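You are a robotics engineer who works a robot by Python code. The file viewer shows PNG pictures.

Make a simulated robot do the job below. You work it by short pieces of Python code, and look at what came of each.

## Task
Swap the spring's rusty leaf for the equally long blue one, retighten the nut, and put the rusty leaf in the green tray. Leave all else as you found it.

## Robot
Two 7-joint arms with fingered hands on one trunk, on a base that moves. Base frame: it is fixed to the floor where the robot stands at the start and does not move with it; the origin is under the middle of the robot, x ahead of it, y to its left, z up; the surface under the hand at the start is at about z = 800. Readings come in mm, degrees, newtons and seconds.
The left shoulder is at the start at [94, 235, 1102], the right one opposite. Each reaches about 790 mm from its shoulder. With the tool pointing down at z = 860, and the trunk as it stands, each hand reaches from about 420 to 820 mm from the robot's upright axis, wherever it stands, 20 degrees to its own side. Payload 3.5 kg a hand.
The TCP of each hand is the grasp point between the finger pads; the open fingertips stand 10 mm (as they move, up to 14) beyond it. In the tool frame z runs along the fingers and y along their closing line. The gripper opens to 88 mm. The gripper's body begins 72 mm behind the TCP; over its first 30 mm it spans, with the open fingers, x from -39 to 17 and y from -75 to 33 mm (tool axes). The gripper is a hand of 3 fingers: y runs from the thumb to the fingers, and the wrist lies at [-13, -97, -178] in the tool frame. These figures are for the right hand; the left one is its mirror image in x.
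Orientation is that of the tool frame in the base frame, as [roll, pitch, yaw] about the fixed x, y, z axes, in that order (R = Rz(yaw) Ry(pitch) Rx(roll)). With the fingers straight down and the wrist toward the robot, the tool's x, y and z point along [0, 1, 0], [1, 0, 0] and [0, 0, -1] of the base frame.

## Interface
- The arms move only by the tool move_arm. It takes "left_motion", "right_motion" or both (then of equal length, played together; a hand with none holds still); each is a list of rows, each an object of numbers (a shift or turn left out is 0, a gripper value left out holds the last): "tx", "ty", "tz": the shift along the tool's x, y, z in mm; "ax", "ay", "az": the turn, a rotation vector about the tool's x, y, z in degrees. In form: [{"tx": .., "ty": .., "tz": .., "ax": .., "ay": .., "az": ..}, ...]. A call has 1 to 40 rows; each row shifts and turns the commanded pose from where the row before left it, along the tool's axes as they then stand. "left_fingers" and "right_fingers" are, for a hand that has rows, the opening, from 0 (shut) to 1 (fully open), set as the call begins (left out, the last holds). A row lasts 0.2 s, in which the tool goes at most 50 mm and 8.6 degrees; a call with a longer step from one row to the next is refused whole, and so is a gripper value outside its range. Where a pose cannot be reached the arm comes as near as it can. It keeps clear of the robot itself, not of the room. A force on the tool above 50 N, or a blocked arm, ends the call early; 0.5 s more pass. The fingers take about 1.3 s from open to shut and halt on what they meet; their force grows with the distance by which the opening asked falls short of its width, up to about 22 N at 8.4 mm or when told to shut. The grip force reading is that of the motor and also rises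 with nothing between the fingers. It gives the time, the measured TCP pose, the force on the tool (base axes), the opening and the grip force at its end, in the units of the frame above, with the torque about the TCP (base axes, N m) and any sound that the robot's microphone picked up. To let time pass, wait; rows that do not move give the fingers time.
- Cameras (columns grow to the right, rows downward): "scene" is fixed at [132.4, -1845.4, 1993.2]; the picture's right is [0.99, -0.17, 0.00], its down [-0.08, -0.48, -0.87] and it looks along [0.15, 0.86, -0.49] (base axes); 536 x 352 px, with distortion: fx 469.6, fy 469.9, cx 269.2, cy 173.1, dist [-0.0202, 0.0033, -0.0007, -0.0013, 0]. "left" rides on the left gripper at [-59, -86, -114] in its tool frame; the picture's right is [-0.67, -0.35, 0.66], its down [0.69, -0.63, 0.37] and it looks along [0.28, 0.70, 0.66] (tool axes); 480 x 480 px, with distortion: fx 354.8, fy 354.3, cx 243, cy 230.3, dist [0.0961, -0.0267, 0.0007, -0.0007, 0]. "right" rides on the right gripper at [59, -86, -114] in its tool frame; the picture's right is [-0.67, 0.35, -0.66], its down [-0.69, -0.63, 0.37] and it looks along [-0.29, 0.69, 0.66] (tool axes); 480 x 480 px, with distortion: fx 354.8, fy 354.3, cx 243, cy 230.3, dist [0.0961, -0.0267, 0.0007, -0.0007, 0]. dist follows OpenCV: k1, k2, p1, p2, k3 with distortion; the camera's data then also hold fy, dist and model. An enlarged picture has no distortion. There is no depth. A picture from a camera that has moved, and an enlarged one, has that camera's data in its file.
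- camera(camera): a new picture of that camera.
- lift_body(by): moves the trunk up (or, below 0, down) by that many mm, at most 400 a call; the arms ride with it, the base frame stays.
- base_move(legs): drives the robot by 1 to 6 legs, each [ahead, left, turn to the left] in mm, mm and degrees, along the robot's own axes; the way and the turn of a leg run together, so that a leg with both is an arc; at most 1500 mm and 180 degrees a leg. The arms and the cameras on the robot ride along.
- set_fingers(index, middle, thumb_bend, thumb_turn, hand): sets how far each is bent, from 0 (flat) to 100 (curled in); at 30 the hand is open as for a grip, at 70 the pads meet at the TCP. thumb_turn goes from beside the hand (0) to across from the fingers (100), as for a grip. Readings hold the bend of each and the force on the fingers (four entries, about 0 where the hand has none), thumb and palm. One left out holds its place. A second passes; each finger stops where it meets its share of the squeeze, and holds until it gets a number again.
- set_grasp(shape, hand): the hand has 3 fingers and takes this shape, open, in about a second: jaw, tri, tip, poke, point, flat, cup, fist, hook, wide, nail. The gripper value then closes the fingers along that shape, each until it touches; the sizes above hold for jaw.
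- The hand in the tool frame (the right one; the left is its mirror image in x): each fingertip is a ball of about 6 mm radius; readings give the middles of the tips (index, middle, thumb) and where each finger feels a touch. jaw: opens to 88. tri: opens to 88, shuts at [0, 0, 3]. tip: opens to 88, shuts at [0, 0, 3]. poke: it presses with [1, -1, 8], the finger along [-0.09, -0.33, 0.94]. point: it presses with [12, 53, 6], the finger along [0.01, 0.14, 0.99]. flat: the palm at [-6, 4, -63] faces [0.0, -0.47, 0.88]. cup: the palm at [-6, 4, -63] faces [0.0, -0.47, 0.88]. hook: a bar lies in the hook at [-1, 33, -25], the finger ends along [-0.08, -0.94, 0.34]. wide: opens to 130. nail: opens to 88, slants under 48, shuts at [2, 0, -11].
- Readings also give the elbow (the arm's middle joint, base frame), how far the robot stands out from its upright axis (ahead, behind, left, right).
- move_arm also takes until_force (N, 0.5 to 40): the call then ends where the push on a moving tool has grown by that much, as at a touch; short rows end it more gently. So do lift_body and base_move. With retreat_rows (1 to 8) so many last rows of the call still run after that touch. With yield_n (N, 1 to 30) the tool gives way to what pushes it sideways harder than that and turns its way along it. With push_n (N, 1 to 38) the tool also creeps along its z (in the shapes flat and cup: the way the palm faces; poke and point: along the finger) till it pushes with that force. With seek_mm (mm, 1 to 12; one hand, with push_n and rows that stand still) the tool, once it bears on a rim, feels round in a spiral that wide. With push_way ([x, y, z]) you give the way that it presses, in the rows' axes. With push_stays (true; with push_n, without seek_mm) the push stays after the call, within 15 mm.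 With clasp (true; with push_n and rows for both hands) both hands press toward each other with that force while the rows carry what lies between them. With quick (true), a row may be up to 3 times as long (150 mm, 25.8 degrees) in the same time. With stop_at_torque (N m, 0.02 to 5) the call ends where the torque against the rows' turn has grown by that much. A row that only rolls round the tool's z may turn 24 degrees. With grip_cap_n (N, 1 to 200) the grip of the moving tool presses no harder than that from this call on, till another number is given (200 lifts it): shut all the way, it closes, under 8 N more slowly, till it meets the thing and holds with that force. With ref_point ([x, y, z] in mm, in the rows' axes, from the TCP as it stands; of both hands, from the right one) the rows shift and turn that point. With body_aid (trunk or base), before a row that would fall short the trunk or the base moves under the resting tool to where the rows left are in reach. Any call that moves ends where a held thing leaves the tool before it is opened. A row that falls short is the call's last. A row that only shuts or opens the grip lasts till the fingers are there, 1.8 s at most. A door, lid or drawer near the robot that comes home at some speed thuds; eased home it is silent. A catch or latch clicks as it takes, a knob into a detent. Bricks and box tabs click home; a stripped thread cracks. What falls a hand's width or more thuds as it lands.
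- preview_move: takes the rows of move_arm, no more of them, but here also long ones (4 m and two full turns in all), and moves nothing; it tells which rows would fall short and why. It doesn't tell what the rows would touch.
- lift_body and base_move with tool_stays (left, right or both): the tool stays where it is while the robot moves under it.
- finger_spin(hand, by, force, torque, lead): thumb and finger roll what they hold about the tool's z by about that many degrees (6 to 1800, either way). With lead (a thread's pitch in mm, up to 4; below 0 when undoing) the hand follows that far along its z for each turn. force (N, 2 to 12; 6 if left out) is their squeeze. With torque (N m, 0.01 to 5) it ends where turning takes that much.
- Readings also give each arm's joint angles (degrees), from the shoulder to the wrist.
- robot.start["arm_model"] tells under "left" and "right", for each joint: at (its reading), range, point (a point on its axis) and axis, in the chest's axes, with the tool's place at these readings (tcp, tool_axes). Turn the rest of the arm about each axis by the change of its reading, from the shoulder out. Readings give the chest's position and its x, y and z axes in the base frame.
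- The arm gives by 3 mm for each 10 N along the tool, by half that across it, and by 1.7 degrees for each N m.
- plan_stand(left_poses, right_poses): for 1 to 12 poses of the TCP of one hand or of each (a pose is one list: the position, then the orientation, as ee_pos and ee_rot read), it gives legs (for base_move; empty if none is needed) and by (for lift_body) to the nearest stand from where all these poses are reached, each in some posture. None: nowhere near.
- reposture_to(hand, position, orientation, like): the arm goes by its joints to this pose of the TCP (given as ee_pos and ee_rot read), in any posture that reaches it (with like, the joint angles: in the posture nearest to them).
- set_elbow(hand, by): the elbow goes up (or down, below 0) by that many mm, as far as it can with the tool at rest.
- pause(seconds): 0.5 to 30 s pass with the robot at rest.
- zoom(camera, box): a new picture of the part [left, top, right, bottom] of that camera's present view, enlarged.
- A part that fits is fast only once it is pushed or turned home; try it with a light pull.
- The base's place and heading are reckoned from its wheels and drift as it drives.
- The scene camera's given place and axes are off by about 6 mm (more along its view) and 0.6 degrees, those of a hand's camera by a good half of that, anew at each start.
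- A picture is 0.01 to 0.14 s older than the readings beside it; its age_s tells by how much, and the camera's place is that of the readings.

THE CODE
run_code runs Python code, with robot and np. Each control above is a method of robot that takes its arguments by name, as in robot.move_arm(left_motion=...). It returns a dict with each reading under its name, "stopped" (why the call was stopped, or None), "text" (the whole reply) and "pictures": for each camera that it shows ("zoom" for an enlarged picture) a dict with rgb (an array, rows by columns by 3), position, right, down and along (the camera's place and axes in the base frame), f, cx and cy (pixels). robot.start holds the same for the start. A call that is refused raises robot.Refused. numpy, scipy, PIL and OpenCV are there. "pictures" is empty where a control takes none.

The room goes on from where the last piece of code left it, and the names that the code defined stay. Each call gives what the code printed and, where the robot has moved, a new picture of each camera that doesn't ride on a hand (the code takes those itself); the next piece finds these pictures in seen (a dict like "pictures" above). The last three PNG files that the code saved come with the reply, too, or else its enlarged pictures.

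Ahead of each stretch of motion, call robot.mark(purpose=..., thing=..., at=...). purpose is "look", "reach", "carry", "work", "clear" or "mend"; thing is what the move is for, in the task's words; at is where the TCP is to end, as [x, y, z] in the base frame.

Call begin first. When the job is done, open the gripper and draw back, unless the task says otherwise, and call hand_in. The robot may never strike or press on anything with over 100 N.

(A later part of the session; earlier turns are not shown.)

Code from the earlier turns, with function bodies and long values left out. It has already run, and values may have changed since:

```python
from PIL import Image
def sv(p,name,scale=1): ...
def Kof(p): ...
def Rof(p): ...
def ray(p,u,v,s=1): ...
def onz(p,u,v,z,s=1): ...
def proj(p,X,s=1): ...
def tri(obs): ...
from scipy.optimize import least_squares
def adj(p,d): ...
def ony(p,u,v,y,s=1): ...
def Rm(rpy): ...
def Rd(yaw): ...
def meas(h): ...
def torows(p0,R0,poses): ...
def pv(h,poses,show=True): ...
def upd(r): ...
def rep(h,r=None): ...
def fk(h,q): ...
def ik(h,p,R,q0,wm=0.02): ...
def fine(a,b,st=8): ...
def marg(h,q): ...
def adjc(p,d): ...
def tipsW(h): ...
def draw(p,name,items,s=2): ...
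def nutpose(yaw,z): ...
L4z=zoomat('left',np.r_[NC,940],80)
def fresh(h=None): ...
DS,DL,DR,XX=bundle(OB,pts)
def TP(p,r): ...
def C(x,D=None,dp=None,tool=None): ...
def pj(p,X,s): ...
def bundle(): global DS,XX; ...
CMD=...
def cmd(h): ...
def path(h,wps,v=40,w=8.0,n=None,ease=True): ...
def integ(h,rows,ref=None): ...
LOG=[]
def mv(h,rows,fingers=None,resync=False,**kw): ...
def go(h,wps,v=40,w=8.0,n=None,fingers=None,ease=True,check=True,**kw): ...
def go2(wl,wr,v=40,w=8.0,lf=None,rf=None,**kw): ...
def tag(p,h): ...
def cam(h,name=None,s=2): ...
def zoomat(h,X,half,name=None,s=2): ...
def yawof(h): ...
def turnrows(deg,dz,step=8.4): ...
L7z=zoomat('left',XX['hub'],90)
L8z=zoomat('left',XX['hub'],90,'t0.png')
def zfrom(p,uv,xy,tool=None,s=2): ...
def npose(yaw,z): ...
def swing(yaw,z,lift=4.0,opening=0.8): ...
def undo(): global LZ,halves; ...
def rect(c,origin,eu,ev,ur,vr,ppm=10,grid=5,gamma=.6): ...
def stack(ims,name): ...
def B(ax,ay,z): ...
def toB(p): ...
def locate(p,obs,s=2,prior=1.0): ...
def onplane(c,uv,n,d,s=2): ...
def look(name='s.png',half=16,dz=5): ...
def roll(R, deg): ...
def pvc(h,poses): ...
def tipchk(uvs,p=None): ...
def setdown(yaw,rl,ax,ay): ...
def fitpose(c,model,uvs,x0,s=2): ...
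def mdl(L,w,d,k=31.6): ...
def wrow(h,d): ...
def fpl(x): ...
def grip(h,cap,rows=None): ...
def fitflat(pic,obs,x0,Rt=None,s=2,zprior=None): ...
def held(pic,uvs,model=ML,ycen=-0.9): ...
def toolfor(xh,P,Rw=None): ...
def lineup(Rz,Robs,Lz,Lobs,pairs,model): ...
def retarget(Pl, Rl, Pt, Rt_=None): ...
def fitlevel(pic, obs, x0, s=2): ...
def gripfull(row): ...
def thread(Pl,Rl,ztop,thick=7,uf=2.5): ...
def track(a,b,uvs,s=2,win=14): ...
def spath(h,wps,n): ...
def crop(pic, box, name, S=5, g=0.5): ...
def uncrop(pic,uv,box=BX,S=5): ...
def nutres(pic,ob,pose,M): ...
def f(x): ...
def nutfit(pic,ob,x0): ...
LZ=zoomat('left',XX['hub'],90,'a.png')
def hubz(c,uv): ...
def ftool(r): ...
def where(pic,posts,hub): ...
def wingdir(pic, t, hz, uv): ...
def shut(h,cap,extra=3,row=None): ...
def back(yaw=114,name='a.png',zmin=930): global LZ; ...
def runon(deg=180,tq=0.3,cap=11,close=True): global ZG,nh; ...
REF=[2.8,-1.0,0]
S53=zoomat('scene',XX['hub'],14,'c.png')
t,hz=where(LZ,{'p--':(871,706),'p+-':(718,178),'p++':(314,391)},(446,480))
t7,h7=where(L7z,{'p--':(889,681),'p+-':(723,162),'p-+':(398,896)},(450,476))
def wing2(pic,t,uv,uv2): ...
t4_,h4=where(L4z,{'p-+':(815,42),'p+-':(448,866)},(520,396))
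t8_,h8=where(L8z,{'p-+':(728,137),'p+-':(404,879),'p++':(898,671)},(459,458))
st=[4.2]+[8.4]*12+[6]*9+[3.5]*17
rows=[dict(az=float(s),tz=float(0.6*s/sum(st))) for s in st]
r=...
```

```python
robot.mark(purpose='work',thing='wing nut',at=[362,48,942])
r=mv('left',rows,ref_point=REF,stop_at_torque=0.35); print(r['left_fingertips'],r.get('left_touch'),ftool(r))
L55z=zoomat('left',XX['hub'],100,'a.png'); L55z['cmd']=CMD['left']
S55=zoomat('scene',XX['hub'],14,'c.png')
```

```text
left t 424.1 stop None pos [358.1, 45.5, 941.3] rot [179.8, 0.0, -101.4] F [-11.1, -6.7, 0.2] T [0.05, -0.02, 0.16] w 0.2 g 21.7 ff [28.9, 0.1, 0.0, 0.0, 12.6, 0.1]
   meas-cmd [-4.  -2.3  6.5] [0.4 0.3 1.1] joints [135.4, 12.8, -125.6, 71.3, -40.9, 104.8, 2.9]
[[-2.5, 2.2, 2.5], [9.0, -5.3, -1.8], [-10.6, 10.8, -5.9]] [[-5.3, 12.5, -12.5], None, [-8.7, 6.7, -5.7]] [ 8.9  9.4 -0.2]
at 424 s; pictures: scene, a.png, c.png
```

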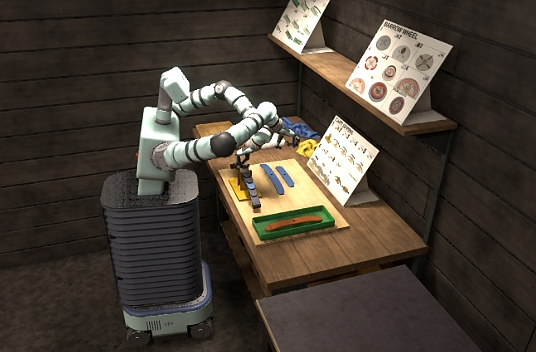

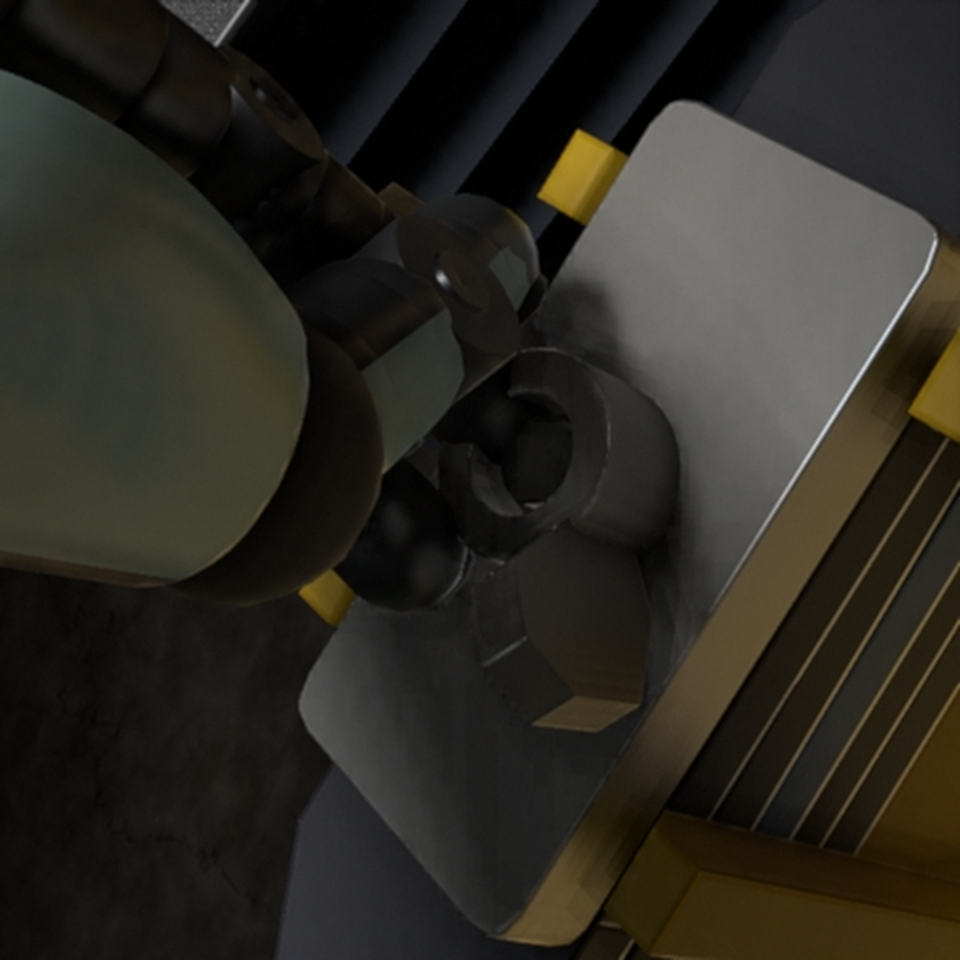

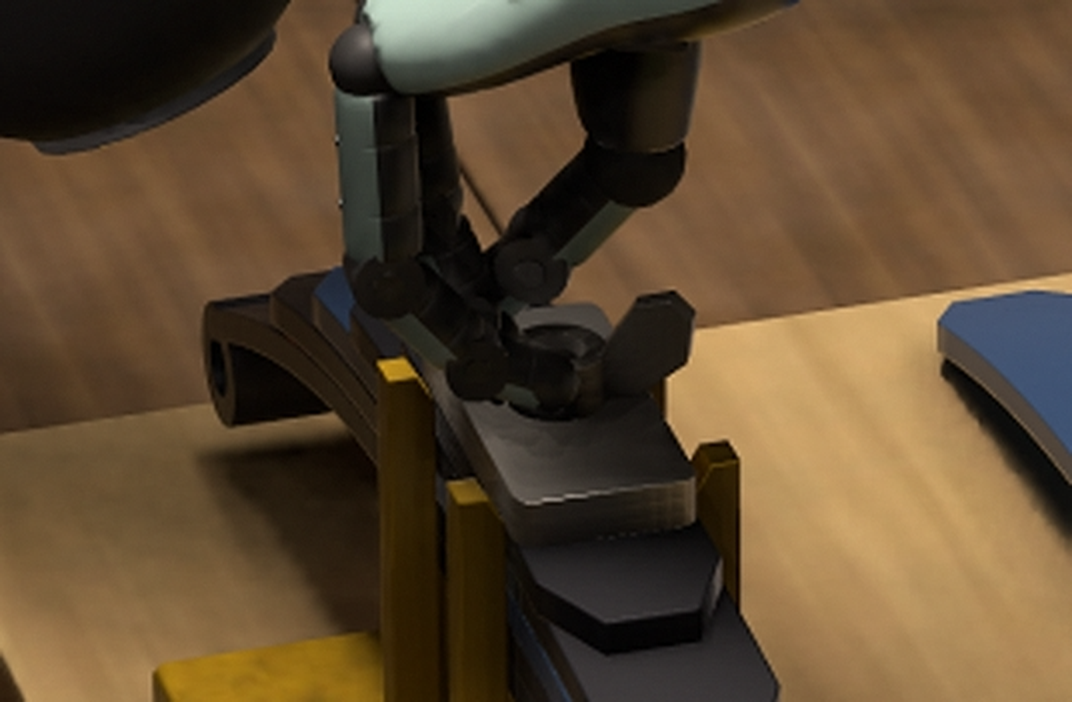

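```python
print(LOG[-1])
S56=zoomat('scene',B(0,0,880),40,'a.png'); L56=cam('left'); sv(L56,'b.png',2)
a=np.array(Image.fromarray(S53['rgb']).resize((1072,702),Image.LANCZOS)).astype(float); b=np.array(Image.fromarray(S55['rgb']).resize((1072,702),Image.LANCZOS)).astype(float)
Image.fromarray(((a+b)/2*1.5).clip(0,255).astype('uint8')).save('c.png')
```

```text
time: 424.1
left_ee_pos: [358.1, 45.5, 941.3]
left_ee_rot: [179.8, 0.0, -101.4]
left_wrist_force: [-11.1, -6.7, 0.2]
left_torque: [0.05, -0.02, 0.16]
left_width: 0.2
left_gripper_force: 21.7
left_shape: jaw
left_bend: [71.0, 75.0, 81.0, 97.0]
left_finger forces: [28.9, 0.1, 0.0, 0.0, 12.6, 0.1]
left_fingertips: [[-2.5, 2.2, 2.5], [9.0, -5.3, -1.8], [-10.6, 10.8, -5.9]]
left_touch: [[-5.3, 12.5, -12.5], -, [-8.7, 6.7, -5.7]]
left_joint angles: [135.4, 12.8, -125.6, 71.3, -40.9, 104.8, 2.9]
left_elbow: [294.4, 218.3, 1252.3]
right_ee_pos: [531.2, -101.8, 1091.4]
right_ee_rot: [179.5, -0.1, 92.4]
right_wrist_force: [-0.2, 0.2, -0.1]
right_torque: [0.02, 0.02, 0.0]
right_width: 48.6
right_gripper_force: 0.1
right_shape: nail
right_bend: [54.0, 93.0, 38.0, 100.0]
right_finger forces: [0.1, 0.0, 0.1, 0.0, 0.0, 0.0]
right_fingertips: [[0.5, 29.8, -10.6], [-7.5, -3.0, -39.2], [-0.1, -30.9, -10.4]]
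right_joint angles: [122.1, 72.2, -89.2, 101.2, -117.7, 81.7, -147.0]
right_elbow: [238.2, -329.8, 1250.5]
left joints allow a turn about the tool's z of: [0.0, -200.0]
trunk travel left (down, up): [-180.0, 274.0]
robot x, y, heading: [-51.4, 88.7, 0.4]
stands out: [638.0, 263.0, 303.0, 497.0]
chest position: [-18.6, 88.0, 1099.5]
chest axes: [[0.9797, 0.0026, -0.2005], [-0.002, 1.0, 0.003], [0.2005, -0.0026, 0.9797]]
at 424 s; pictures: a.png, b.png, c.png
```

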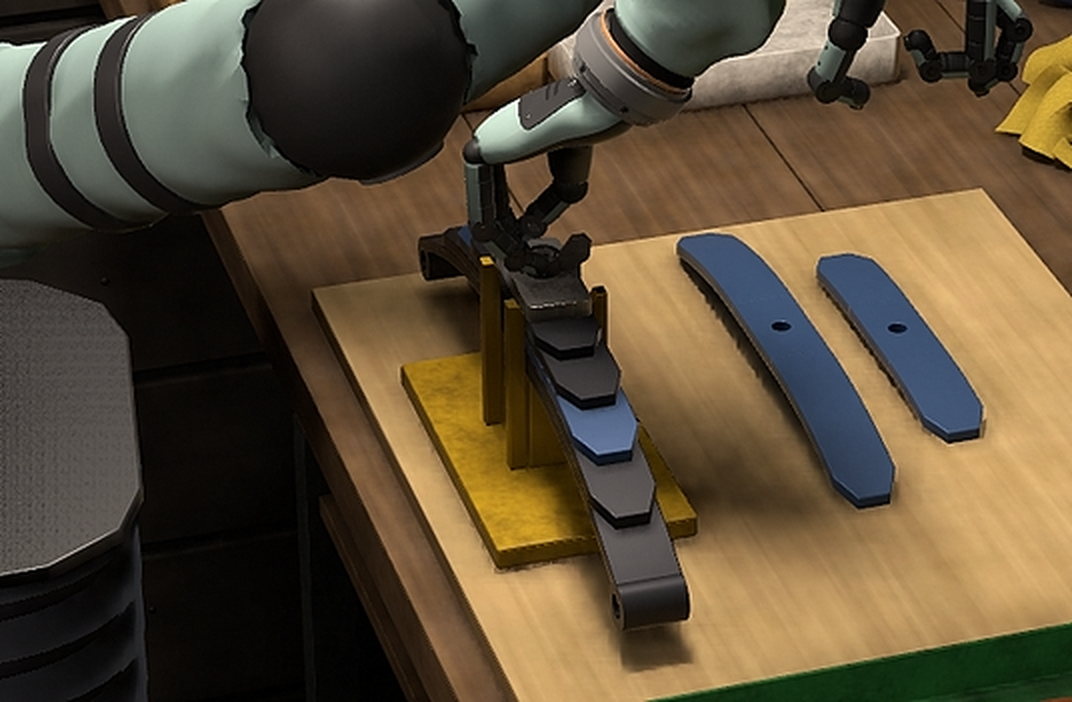

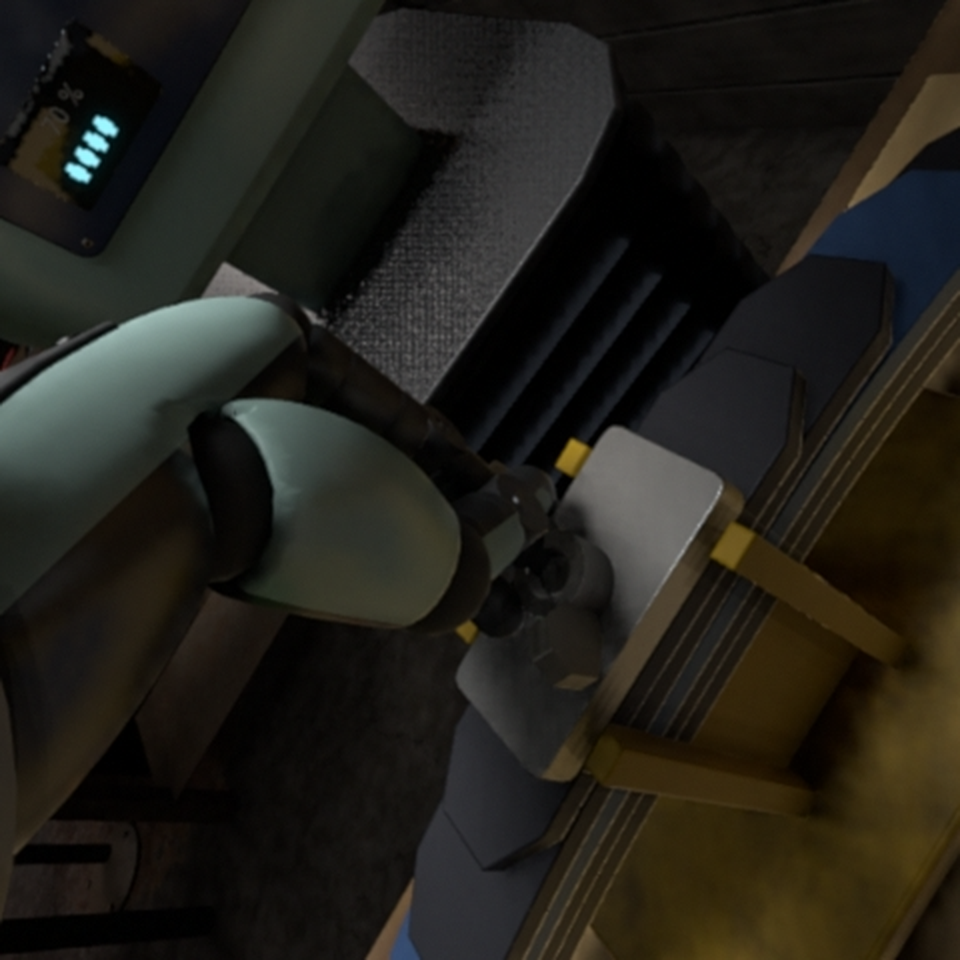

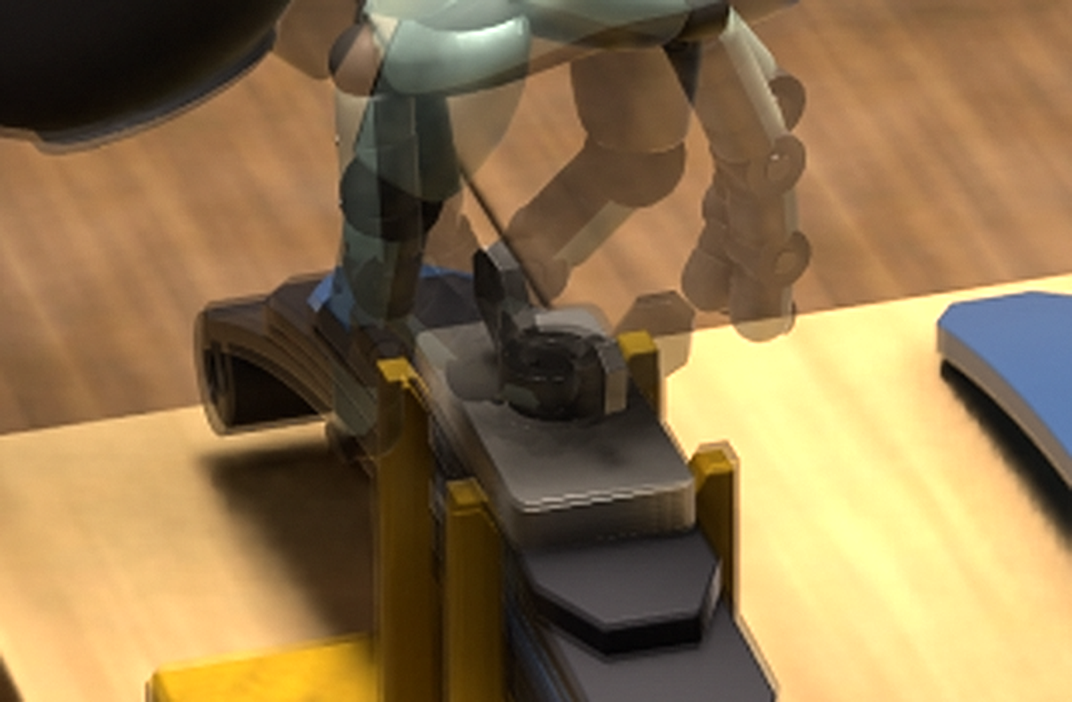

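```python
L57z=zoomat('left',XX['hub']+[0,4,5],50,None); 
im=Image.fromarray(L57z['rgb']).resize((960,960),Image.LANCZOS).point(lambda x:int(255*(x/255)**0.5)); im.save('a.png')
S57=zoomat('scene',XX['hub']+[0,4,10],8,None)
im=Image.fromarray(S57['rgb']).resize((1072,702),Image.LANCZOS).point(lambda x:int(255*(x/255)**0.6)); im.save('b.png')
# stand's shift from the posts in the left picture
tv,e=locate(L55z,{'p-+':(582,176),'p+-':(655,885)},prior=.3); print('tcp if stand unmoved',tv,e,'meas',L55z['tool'][0],'=> shift',L55z['tool'][0]-tv)
c=C(L55z,tool=(tv,L55z['tool'][1])); print('hub in tool',L55z['tool'][1].inv().apply(np.r_[XX['hub'][:2],941.6]-tv),pj(c,np.r_[XX['hub'][:2],941.6],2))
for hd in (-30,-20,-10,0,10):
    R=Rd(hd); P=np.r_[XX['hub'][:2],941.6]
    print(hd,[pj(c,P+R.apply([a,s,-b]),2).round() for a,b in((22.8,14.7),(26.6,10.6),(25.4,1.2)) for s in (-2.1,2.1)])
```

```text
tcp if stand unmoved [357.2  41.1 941.9] [-2.6  0.3  2.  -0.2] meas [358.1  45.5 941.3] => shift [ 0.9  4.4 -0.6]
hub in tool [-4.1 -4.9  0.3] [523.6 455.7]
-30 [array([476., 675.]), array([432., 692.]), array([517., 736.]), array([473., 752.]), array([588., 739.]), array([545., 754.])]
-20 [array([516., 649.]), array([473., 676.]), array([566., 707.]), array([522., 733.]), array([633., 713.]), array([591., 738.])]
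-10 [array([554., 614.]), array([514., 650.]), array([611., 667.]), array([570., 703.]), array([674., 677.]), array([635., 711.])]
0 [array([588., 571.]), array([553., 616.]), array([651., 619.]), array([615., 663.]), array([711., 633.]), array([676., 675.])]
10 [array([616., 523.]), array([587., 574.]), array([685., 563.]), array([655., 614.]), array([741., 582.]), array([713., 631.])]
at 424 s; pictures: a.png, b.png
```

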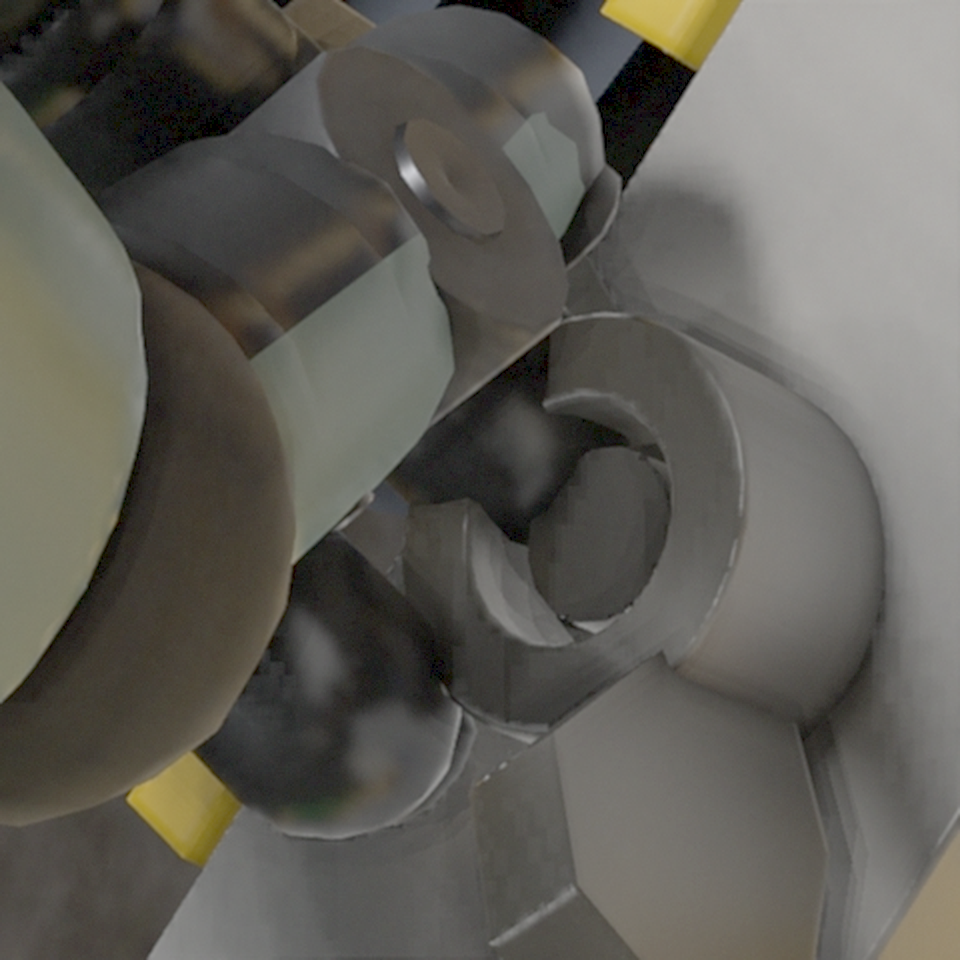

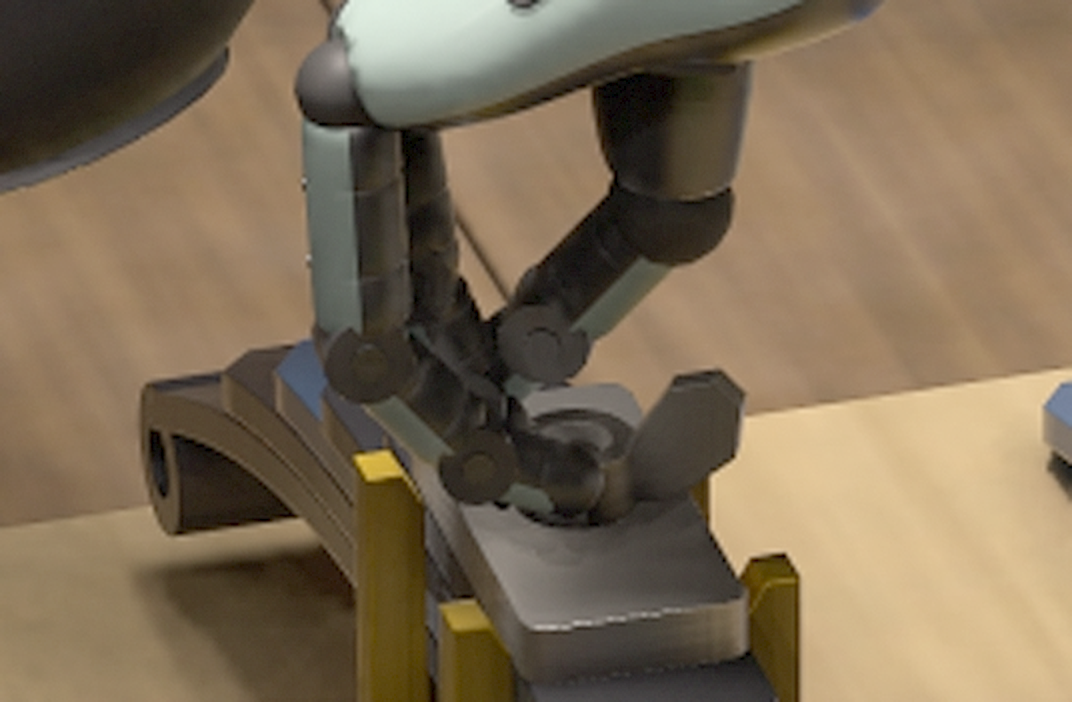

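```python
robot.mark(purpose='mend',thing='wing nut',at=[358,45,965])
r=mv('left',[{}]*3,fingers=0.0,grip_cap_n=2); print(r['left_fingertips'],r.get('left_touch'),ftool(r),r['left_bend'])
```

```text
left t 425.2 stop None pos [359.5, 44.6, 943.1] rot [179.9, -0.3, -101.6] F [-10.3, -8.6, 0.2] T [-0.11, -0.06, 0.18] w 0.2 g 2.5 ff [25.6, 0.1, 0.1, 0.1, 14.8, 0.0]
   meas-cmd [-2.6 -3.2  8.3] [0.1 0.2 0.9] joints [135.5, 13.0, -125.5, 71.4, -40.8, 104.7, 2.8]
[[-4.2, 4.2, 4.0], [9.0, 0.2, 1.6], [-12.1, 7.8, -3.4]] [[-5.5, 7.0, 6.6], None, [-9.3, 6.0, -0.1]] [9.1 9.2 0. ] [69.0, 72.0, 81.0, 96.0]
at 425 s; pictures: scene
```

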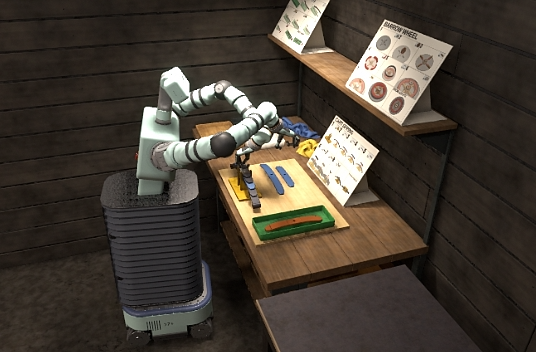

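```python
r=mv('left',[dict(tx=1,ty=1,az=-2),dict(tx=1,ty=1,az=-2)]); print(r['left_fingertips'],r.get('left_touch'),ftool(r),r['left_bend'])
r=upd(robot.set_fingers(hand='left',thumb_turn=88)); rep('left',r); print(r['left_fingertips'],r.get('left_touch'),ftool(r),r['left_bend'])
L58z=zoomat('left',XX['hub']+[0,4,5],100,'a.png')
```

```text
left t 426.1 stop None pos [358.6, 44.7, 943.2] rot [179.9, 0.0, -98.0] F [-4.5, -4.9, 2.6] T [0.02, 0.09, 0.01] w 0.2 g 2.3 ff [26.5, 0.0, 0.0, 0.0, 23.4, 0.0]
   meas-cmd [-1.1 -1.6  8.4] [0.4 0.2 0.5] joints [135.6, 13.7, -125.5, 72.2, -38.8, 102.9, 6.5]
[[-4.1, 2.6, 4.2], [9.3, -0.3, 1.6], [-13.2, 7.4, -3.4]] [[-5.7, 4.3, 7.8], None, [-9.6, 6.3, 1.0]] [ 5.5  3.7 -2.6] [68.0, 72.0, 79.0, 96.0]
left t 427.1 stop None pos [358.5, 43.6, 943.4] rot [179.9, 0.0, -97.9] F [-5.4, -7.9, 4.2] T [0.13, -0.02, 0.09] w 0.2 g 6.8 ff [9.9, 0.1, 0.0, 0.0, 4.1, 0.1]
[[-4.2, 3.6, 4.1], [9.3, -0.3, 1.6], [-13.5, 6.1, -3.6]] [[-8.4, 9.1, -10.0], None, [-10.4, 4.0, -0.6]] [ 7.7  4.  -3.4] [68.0, 72.0, 79.0, 94.0]
at 427 s; pictures: scene, a.png
```

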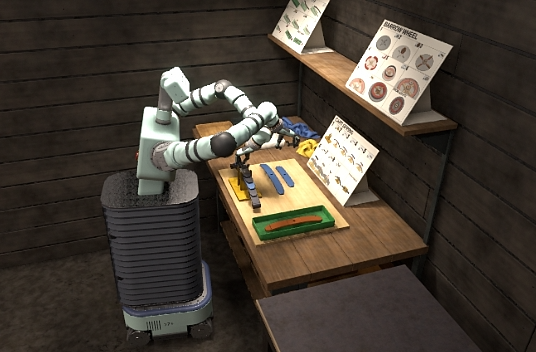

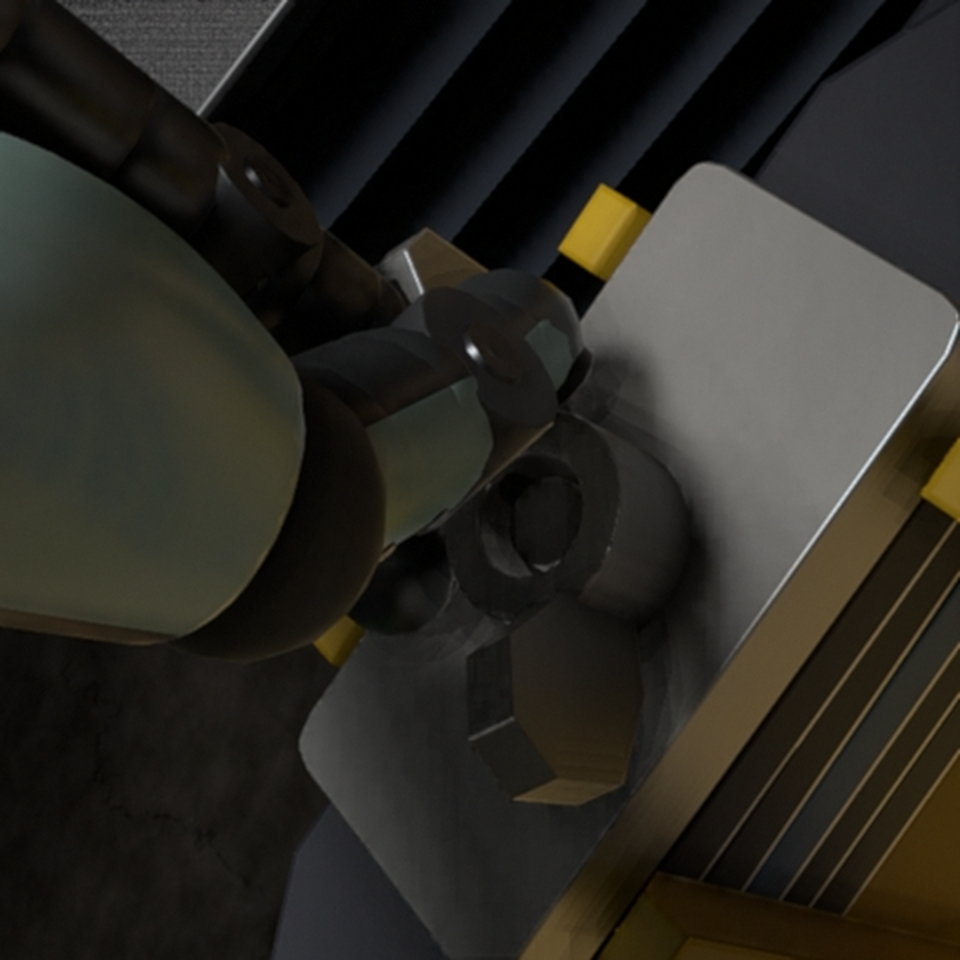

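```python
robot.mark(purpose='mend',thing='wing nut',at=[358,43,971])
rows=[dict(tx=1,ty=.5,tz=-2),dict(tx=1,ty=.5,tz=-4),dict(tz=-5),dict(tz=-5),dict(tz=-5),dict(tz=-5),dict(tz=-2)]
r=mv('left',rows,until_force=14); print(r['left_fingertips'],r.get('left_touch'),ftool(r),r['left_bend'])
L59z=zoomat('left',XX['hub']+[0,4,0],100,'a.png')
S59=zoomat('scene',XX['hub'],14,'c.png')
for d in (5,10,20,30): print(d,robot.preview_move(left_motion=[dict(tz=25)]+turnrows(-d,0))['text'][:150])
```

```text
left t 428.3 stop stopped in row 4 (left hand): the held thing left the tool; the commanded pose is now the measured one pos [357.9, 44.1, 951.3] rot [-180.0, -0.1, -98.1] F [-0.7, -0.6, 0.8] T [-0.03, -0.01, 0.02] w 0.2 g 2.2 ff [3.2, 0.0, 0.0, 0.0, 0.7, 0.0]
   meas-cmd [0. 0. 0.] [0. 0. 0.] joints [136.4, 14.1, -124.9, 72.4, -39.1, 103.7, 6.6]
    ['stopped in row 4 (left hand): the held thing left the tool; the commanded pose is now the measured one']
[[-4.2, 3.6, 4.1], [9.3, -0.3, 1.6], [-15.8, 4.2, -2.7]] [[-6.0, 4.9, 6.5], None, [-11.7, 6.5, -1.2]] [ 0.7  0.6 -0.8] [68.0, 72.0, 76.0, 92.0]
5 every row is in reach
left fingertips at the last pose, as now bent (base frame): [[355.0, 49.0, 921.0], [355.0, 35.0, 923.0], [358.0, 60.0, 928.0]]
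10 every row is in reach
left fingertips at the last pose, as now bent (base frame): [[356.0, 49.0, 921.0], [354.0, 36.0, 923.0], [359.0, 60.0, 928.0]]
20 every row is in reach
left fingertips at the last pose, as now bent (base frame): [[356.0, 49.0, 921.0], [353.0, 36.0, 923.0], [362.0, 60.0, 928.0]]
30 every row is in reach
left fingertips at the last pose, as now bent (base frame): [[357.0, 49.0, 921.0], [352.0, 37.0, 923.0], [365.0, 59.0, 928.0]]
at 428 s; pictures: scene, a.png, c.png
```

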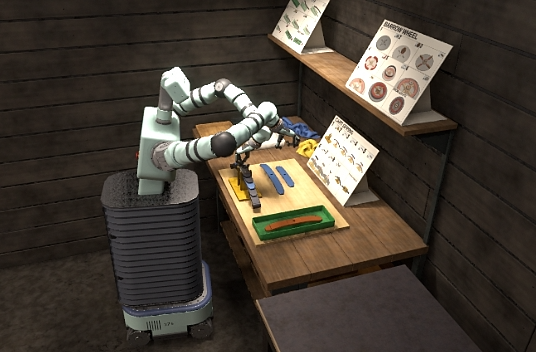

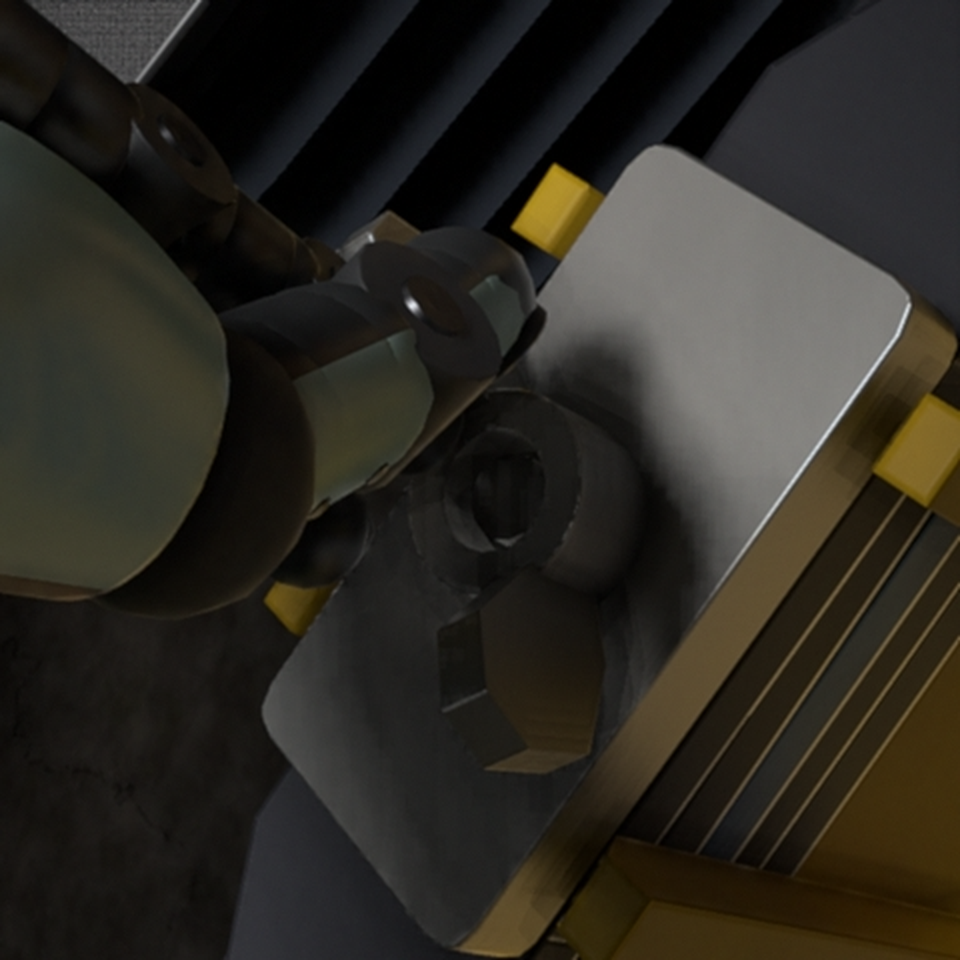

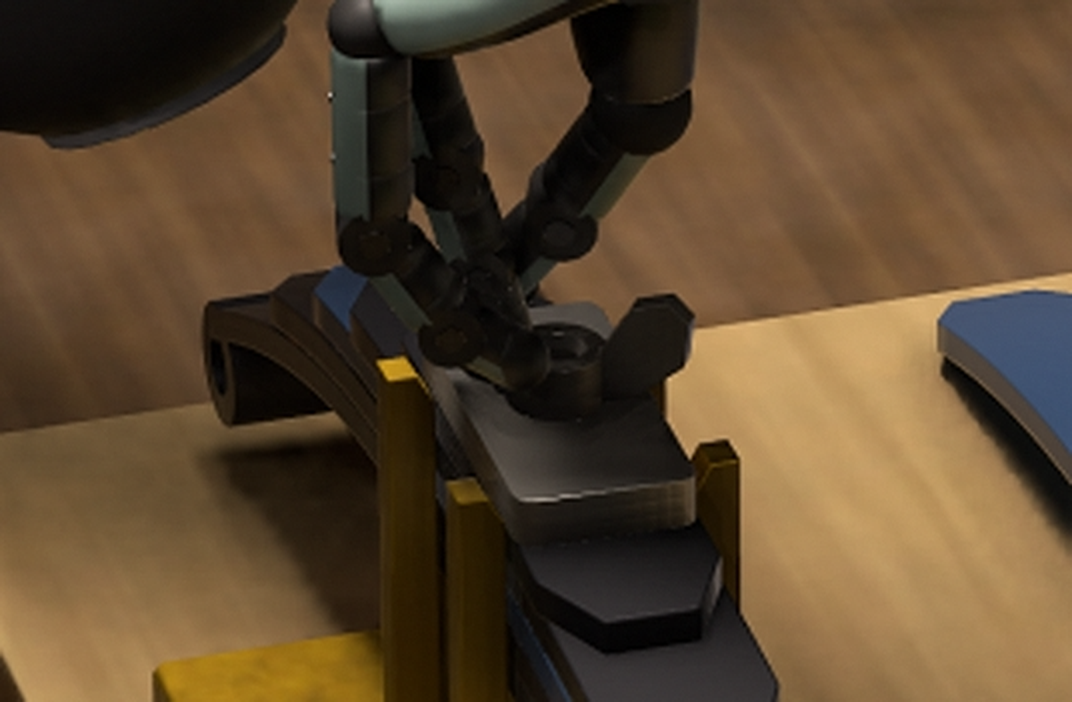

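```python
tv,e=locate(L59z,{'p-+':(557,211),'p++':(925,450),'p+-':(605,905)},prior=.3); print(tv,e,L59z['tool'][0]-tv)
cs=C(S59); cs0=C(S53)
for u0,u1,k in (((391,378),(397,369),'p-+'),((463,503),(467,492),'p--'),((712,462),(715,451),'p+-')):
    print(k,onz(cs,*u1,928,2)-onz(cs0,*u0,928,2))
HUB=np.array([364.2,48.6,941.6])
def wpose(yaw,z,c=(-2.5,0)):
    R=Rd(yaw); return (np.r_[HUB[:2],z]-R.apply([c[0],c[1],0]),R)
p,R=CMD['left']
r=mv('left',torows(p,R,[(p+[0,0,d],R) for d in (4,11,18)])); assert not r['stopped']
robot.mark(purpose='reach',thing='wing nut',at=list(wpose(-60,968)[0]))
r=go('left',[(wpose(-80,971)[0],Rd(-80)),wpose(-60,969)],n=7,fingers=0.27,grip_cap_n=200); print(r['left_fingertips'],r['left_bend'])
L60z=zoomat('left',HUB+[0,0,5],100,'a.png'); L60z['cmd']=CMD['left']
S60=zoomat('scene',XX['hub'],14,'c.png')
```

```text
[357.4  39.8 952.5] [-3.1  1.7 -1.6 -2.8  4.2  1.5] [ 0.5  4.3 -1.2]
p-+ [1.5 3.3 0. ]
p-- [1.2 3.9 0. ]
p+- [1.1 4.  0. ]
left t 429.3 stop stopped in row 3 (left hand): the held thing left the tool; the commanded pose is now the measured one pos [358.7, 43.8, 954.3] rot [-180.0, 0.0, -98.1] F [0.1, -0.9, 1.2] T [0.01, 0.0, -0.01] w 0.2 g 0.0 ff [1.0, 0.1, 0.0, 0.0, 0.0, 0.1]
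   meas-cmd [0. 0. 0.] [0. 0. 0.] joints [136.6, 14.2, -124.6, 72.1, -39.5, 104.4, 6.6]
    ['stopped in row 3 (left hand): the held thing left the tool; the commanded pose is now the measured one']
Traceback (most recent call last):
  File "code151", line 9, in <module>
    r=mv('left',torows(p,R,[(p+[0,0,d],R) for d in (4,11,18)])); assert not r['stopped']
                                                                        ^^^^^^^^^^^^^^^^
AssertionError
at 429 s; pictures: scene
```

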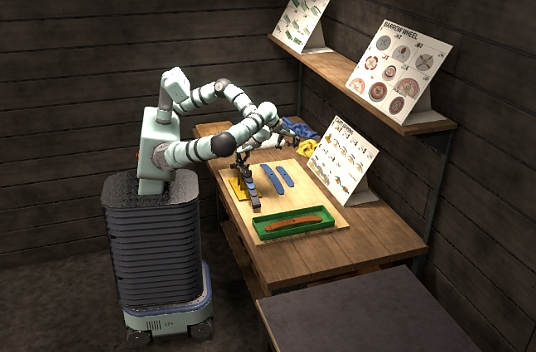

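```python
p,R=CMD['left']
r=mv('left',torows(p,R,[(p+[0,0,d],R) for d in (5,11,15)]))
if r['left_ee_pos'][2]>966:
    robot.mark(purpose='reach',thing='wing nut',at=list(wpose(-60,968)[0]))
    r=go('left',[wpose(-60,969)],n=7,fingers=0.27,grip_cap_n=200); print(r['left_fingertips'],r['left_bend'])
L60z=zoomat('left',HUB+[0,0,5],100,'a.png'); L60z['cmd']=CMD['left']
S60=zoomat('scene',XX['hub'],14,'c.png')
```

```text
left t 430.2 stop None pos [357.5, 43.9, 969.6] rot [-180.0, 0.0, -98.1] F [0.7, -0.4, -0.1] T [-0.01, 0.0, -0.02] w 0.2 g 0.0 ff [0.1, 0.1, 0.0, 0.0, 0.0, 0.1]
   meas-cmd [-1.2  0.1  0.3] [0. 0. 0.] joints [137.9, 15.0, -124.1, 72.0, -40.1, 106.5, 6.0]
left t 432.1 stop None pos [365.3, 45.8, 969.9] rot [-180.0, 0.0, -59.9] F [0.6, -0.9, 0.4] T [0.02, -0.01, -0.01] w 20.1 g 0.1 ff [0.0, 0.0, 0.1, 0.0, 0.1, 0.1]
   meas-cmd [-0.1 -0.6  0.9] [ 0.  -0.   0.1] joints [138.9, 25.7, -126.2, 83.9, -18.8, 79.3, 41.9]
[[-4.9, 17.9, 3.9], [9.3, 17.9, 4.1], [-0.8, -19.4, 3.1]] [59.0, 59.0, 61.0, 100.0]
at 432 s; pictures: scene, a.png, c.png
```

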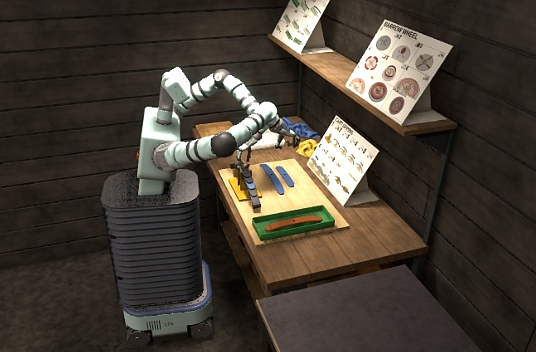

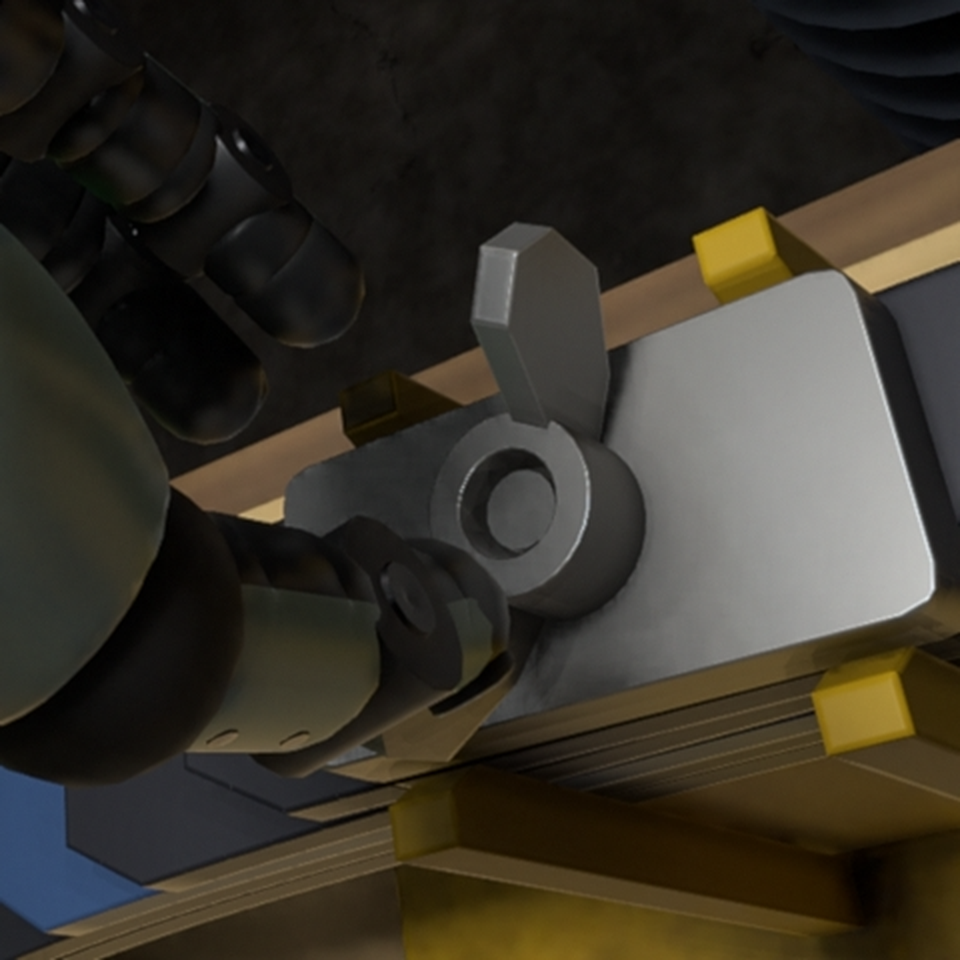

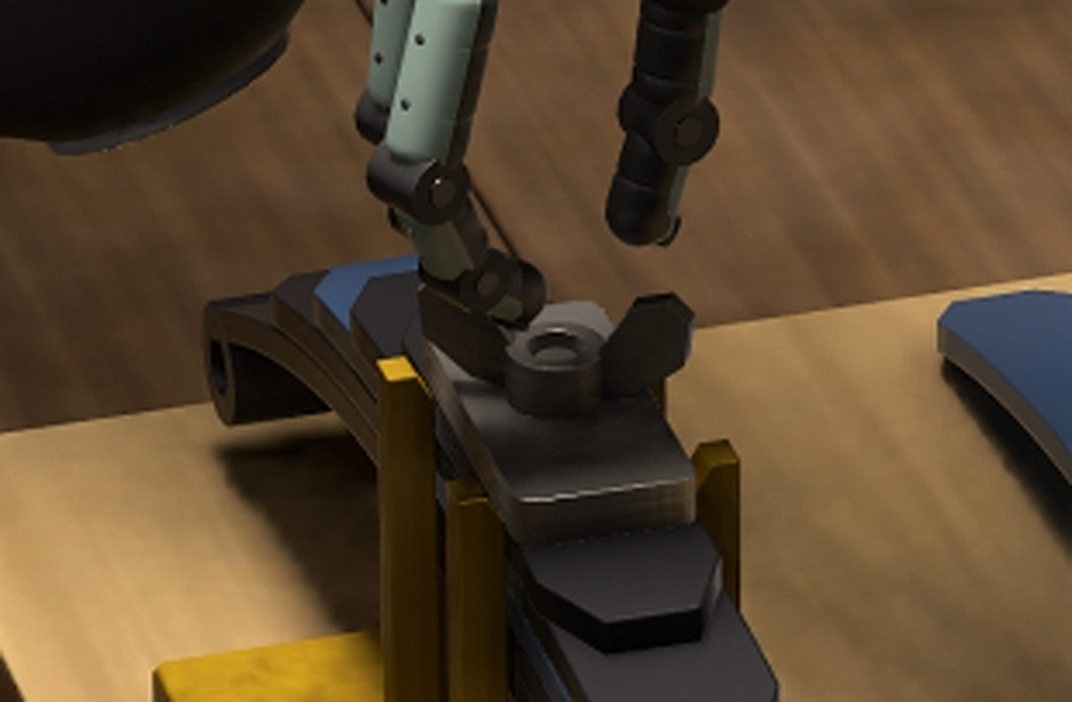

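```python
def nutstate(pic,posts,hub,wing):
    t,e=locate(pic,posts,prior=.3); R=pic['tool'][1]; c=C(pic,tool=(t,R))
    hz,e2=hubz(c,hub)
    VV=[(15.7,12.2),(22.8,14.7),(26.6,10.6),(25.4,1.2)]
    def f(x):
        Rw=Rd(x[0]); P=np.r_[XX['hub'][:2],x[1]]
        return np.concatenate([pj(c,P+Rw.apply([-a,-2.1,-b]),2)-uv for (a,b),uv in zip(VV,wing) if uv])
    so=least_squares(f,[-20,942])
    it=R.inv().apply(np.r_[XX['hub'][:2],hz]-t)
    print('posts res',e,'shift',pic['tool'][0]-t,'hub top %.2f'%hz,e2,'wing',so.x,so.fun,'hub in tool',it); return it,so.x[0]
it,wh=nutstate(L60z,{'p-+':(735,247),'p++':(863,712),'p+-':(423,828),'p--':(370,400)},(508,503),[(508,323),(516,251),(553,228),(598,267)])
```

```text
posts res [-0.3 -1.2  1.4 -1.7  2.3 -1.3 -4.2  5.1] shift [2.  4.8 2.1] hub top 941.36 [-0.7  1.6] wing [-20.1 938.8] [ 4.9  2.   1.8 -4.5 -2.4 -3.6 -1.2  1. ] hub in tool [-3.  -1.2 26.4]
at 432 s; pictures: none, as the robot has not moved
```

```python
robot.mark(purpose='reach',thing='wing nut',at=[364.5,47,948.5])
rows=[dict(tx=-.5,ty=-.5,tz=4),dict(tx=-.4,ty=-.4,tz=5),dict(tz=5),dict(tz=4),dict(tz=3)]
r=mv('left',rows,until_force=4); assert not r['stopped']
robot.mark(purpose='work',thing='wing nut',at=[364,47,948.5])
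RW=[-2.7,-0.6,0]
r=mv('left',[dict(az=a) for a in (3,4,3,2,2,2,2,2)]+[{},{}],ref_point=RW,stop_at_torque=0.3); print(r['left_fingertips'],r.get('left_touch'),ftool(r),r['left_bend'])
L61z=zoomat('left',HUB+[0,0,5],100,'a.png')
S61=zoomat('scene',XX['hub'],14,'c.png')
```

```text
left t 433.4 stop None pos [364.6, 48.3, 946.5] rot [-180.0, 0.0, -60.0] F [0.2, -0.3, -0.4] T [-0.01, -0.01, 0.01] w 20.1 g 0.1 ff [0.0, 0.1, 0.1, 0.0, 0.0, 0.0]
   meas-cmd [-1.2  0.6 -1.5] [ 0. -0. -0.] joints [136.7, 25.1, -126.6, 84.6, -18.7, 76.4, 41.9]
left t 435.7 stop None pos [364.8, 46.6, 947.4] rot [-180.0, 0.3, -80.0] F [-0.3, -1.1, -0.7] T [-0.01, -0.01, 0.0] w 22.3 g 0.0 ff [0.6, 0.0, 0.0, 0.1, 0.2, 0.0]
   meas-cmd [-0.  -0.9 -0.6] [0.3 0.1 0. ] joints [134.7, 20.0, -123.9, 76.7, -31.6, 92.8, 24.8]
[[-4.8, 17.8, 3.6], [9.3, 17.9, 4.1], [-0.8, -19.4, 3.1]] [[-8.9, 15.1, 3.2], None, None] [0.4 0.3 0.1] [59.0, 59.0, 61.0, 100.0]
at 436 s; pictures: scene, a.png, c.png
```

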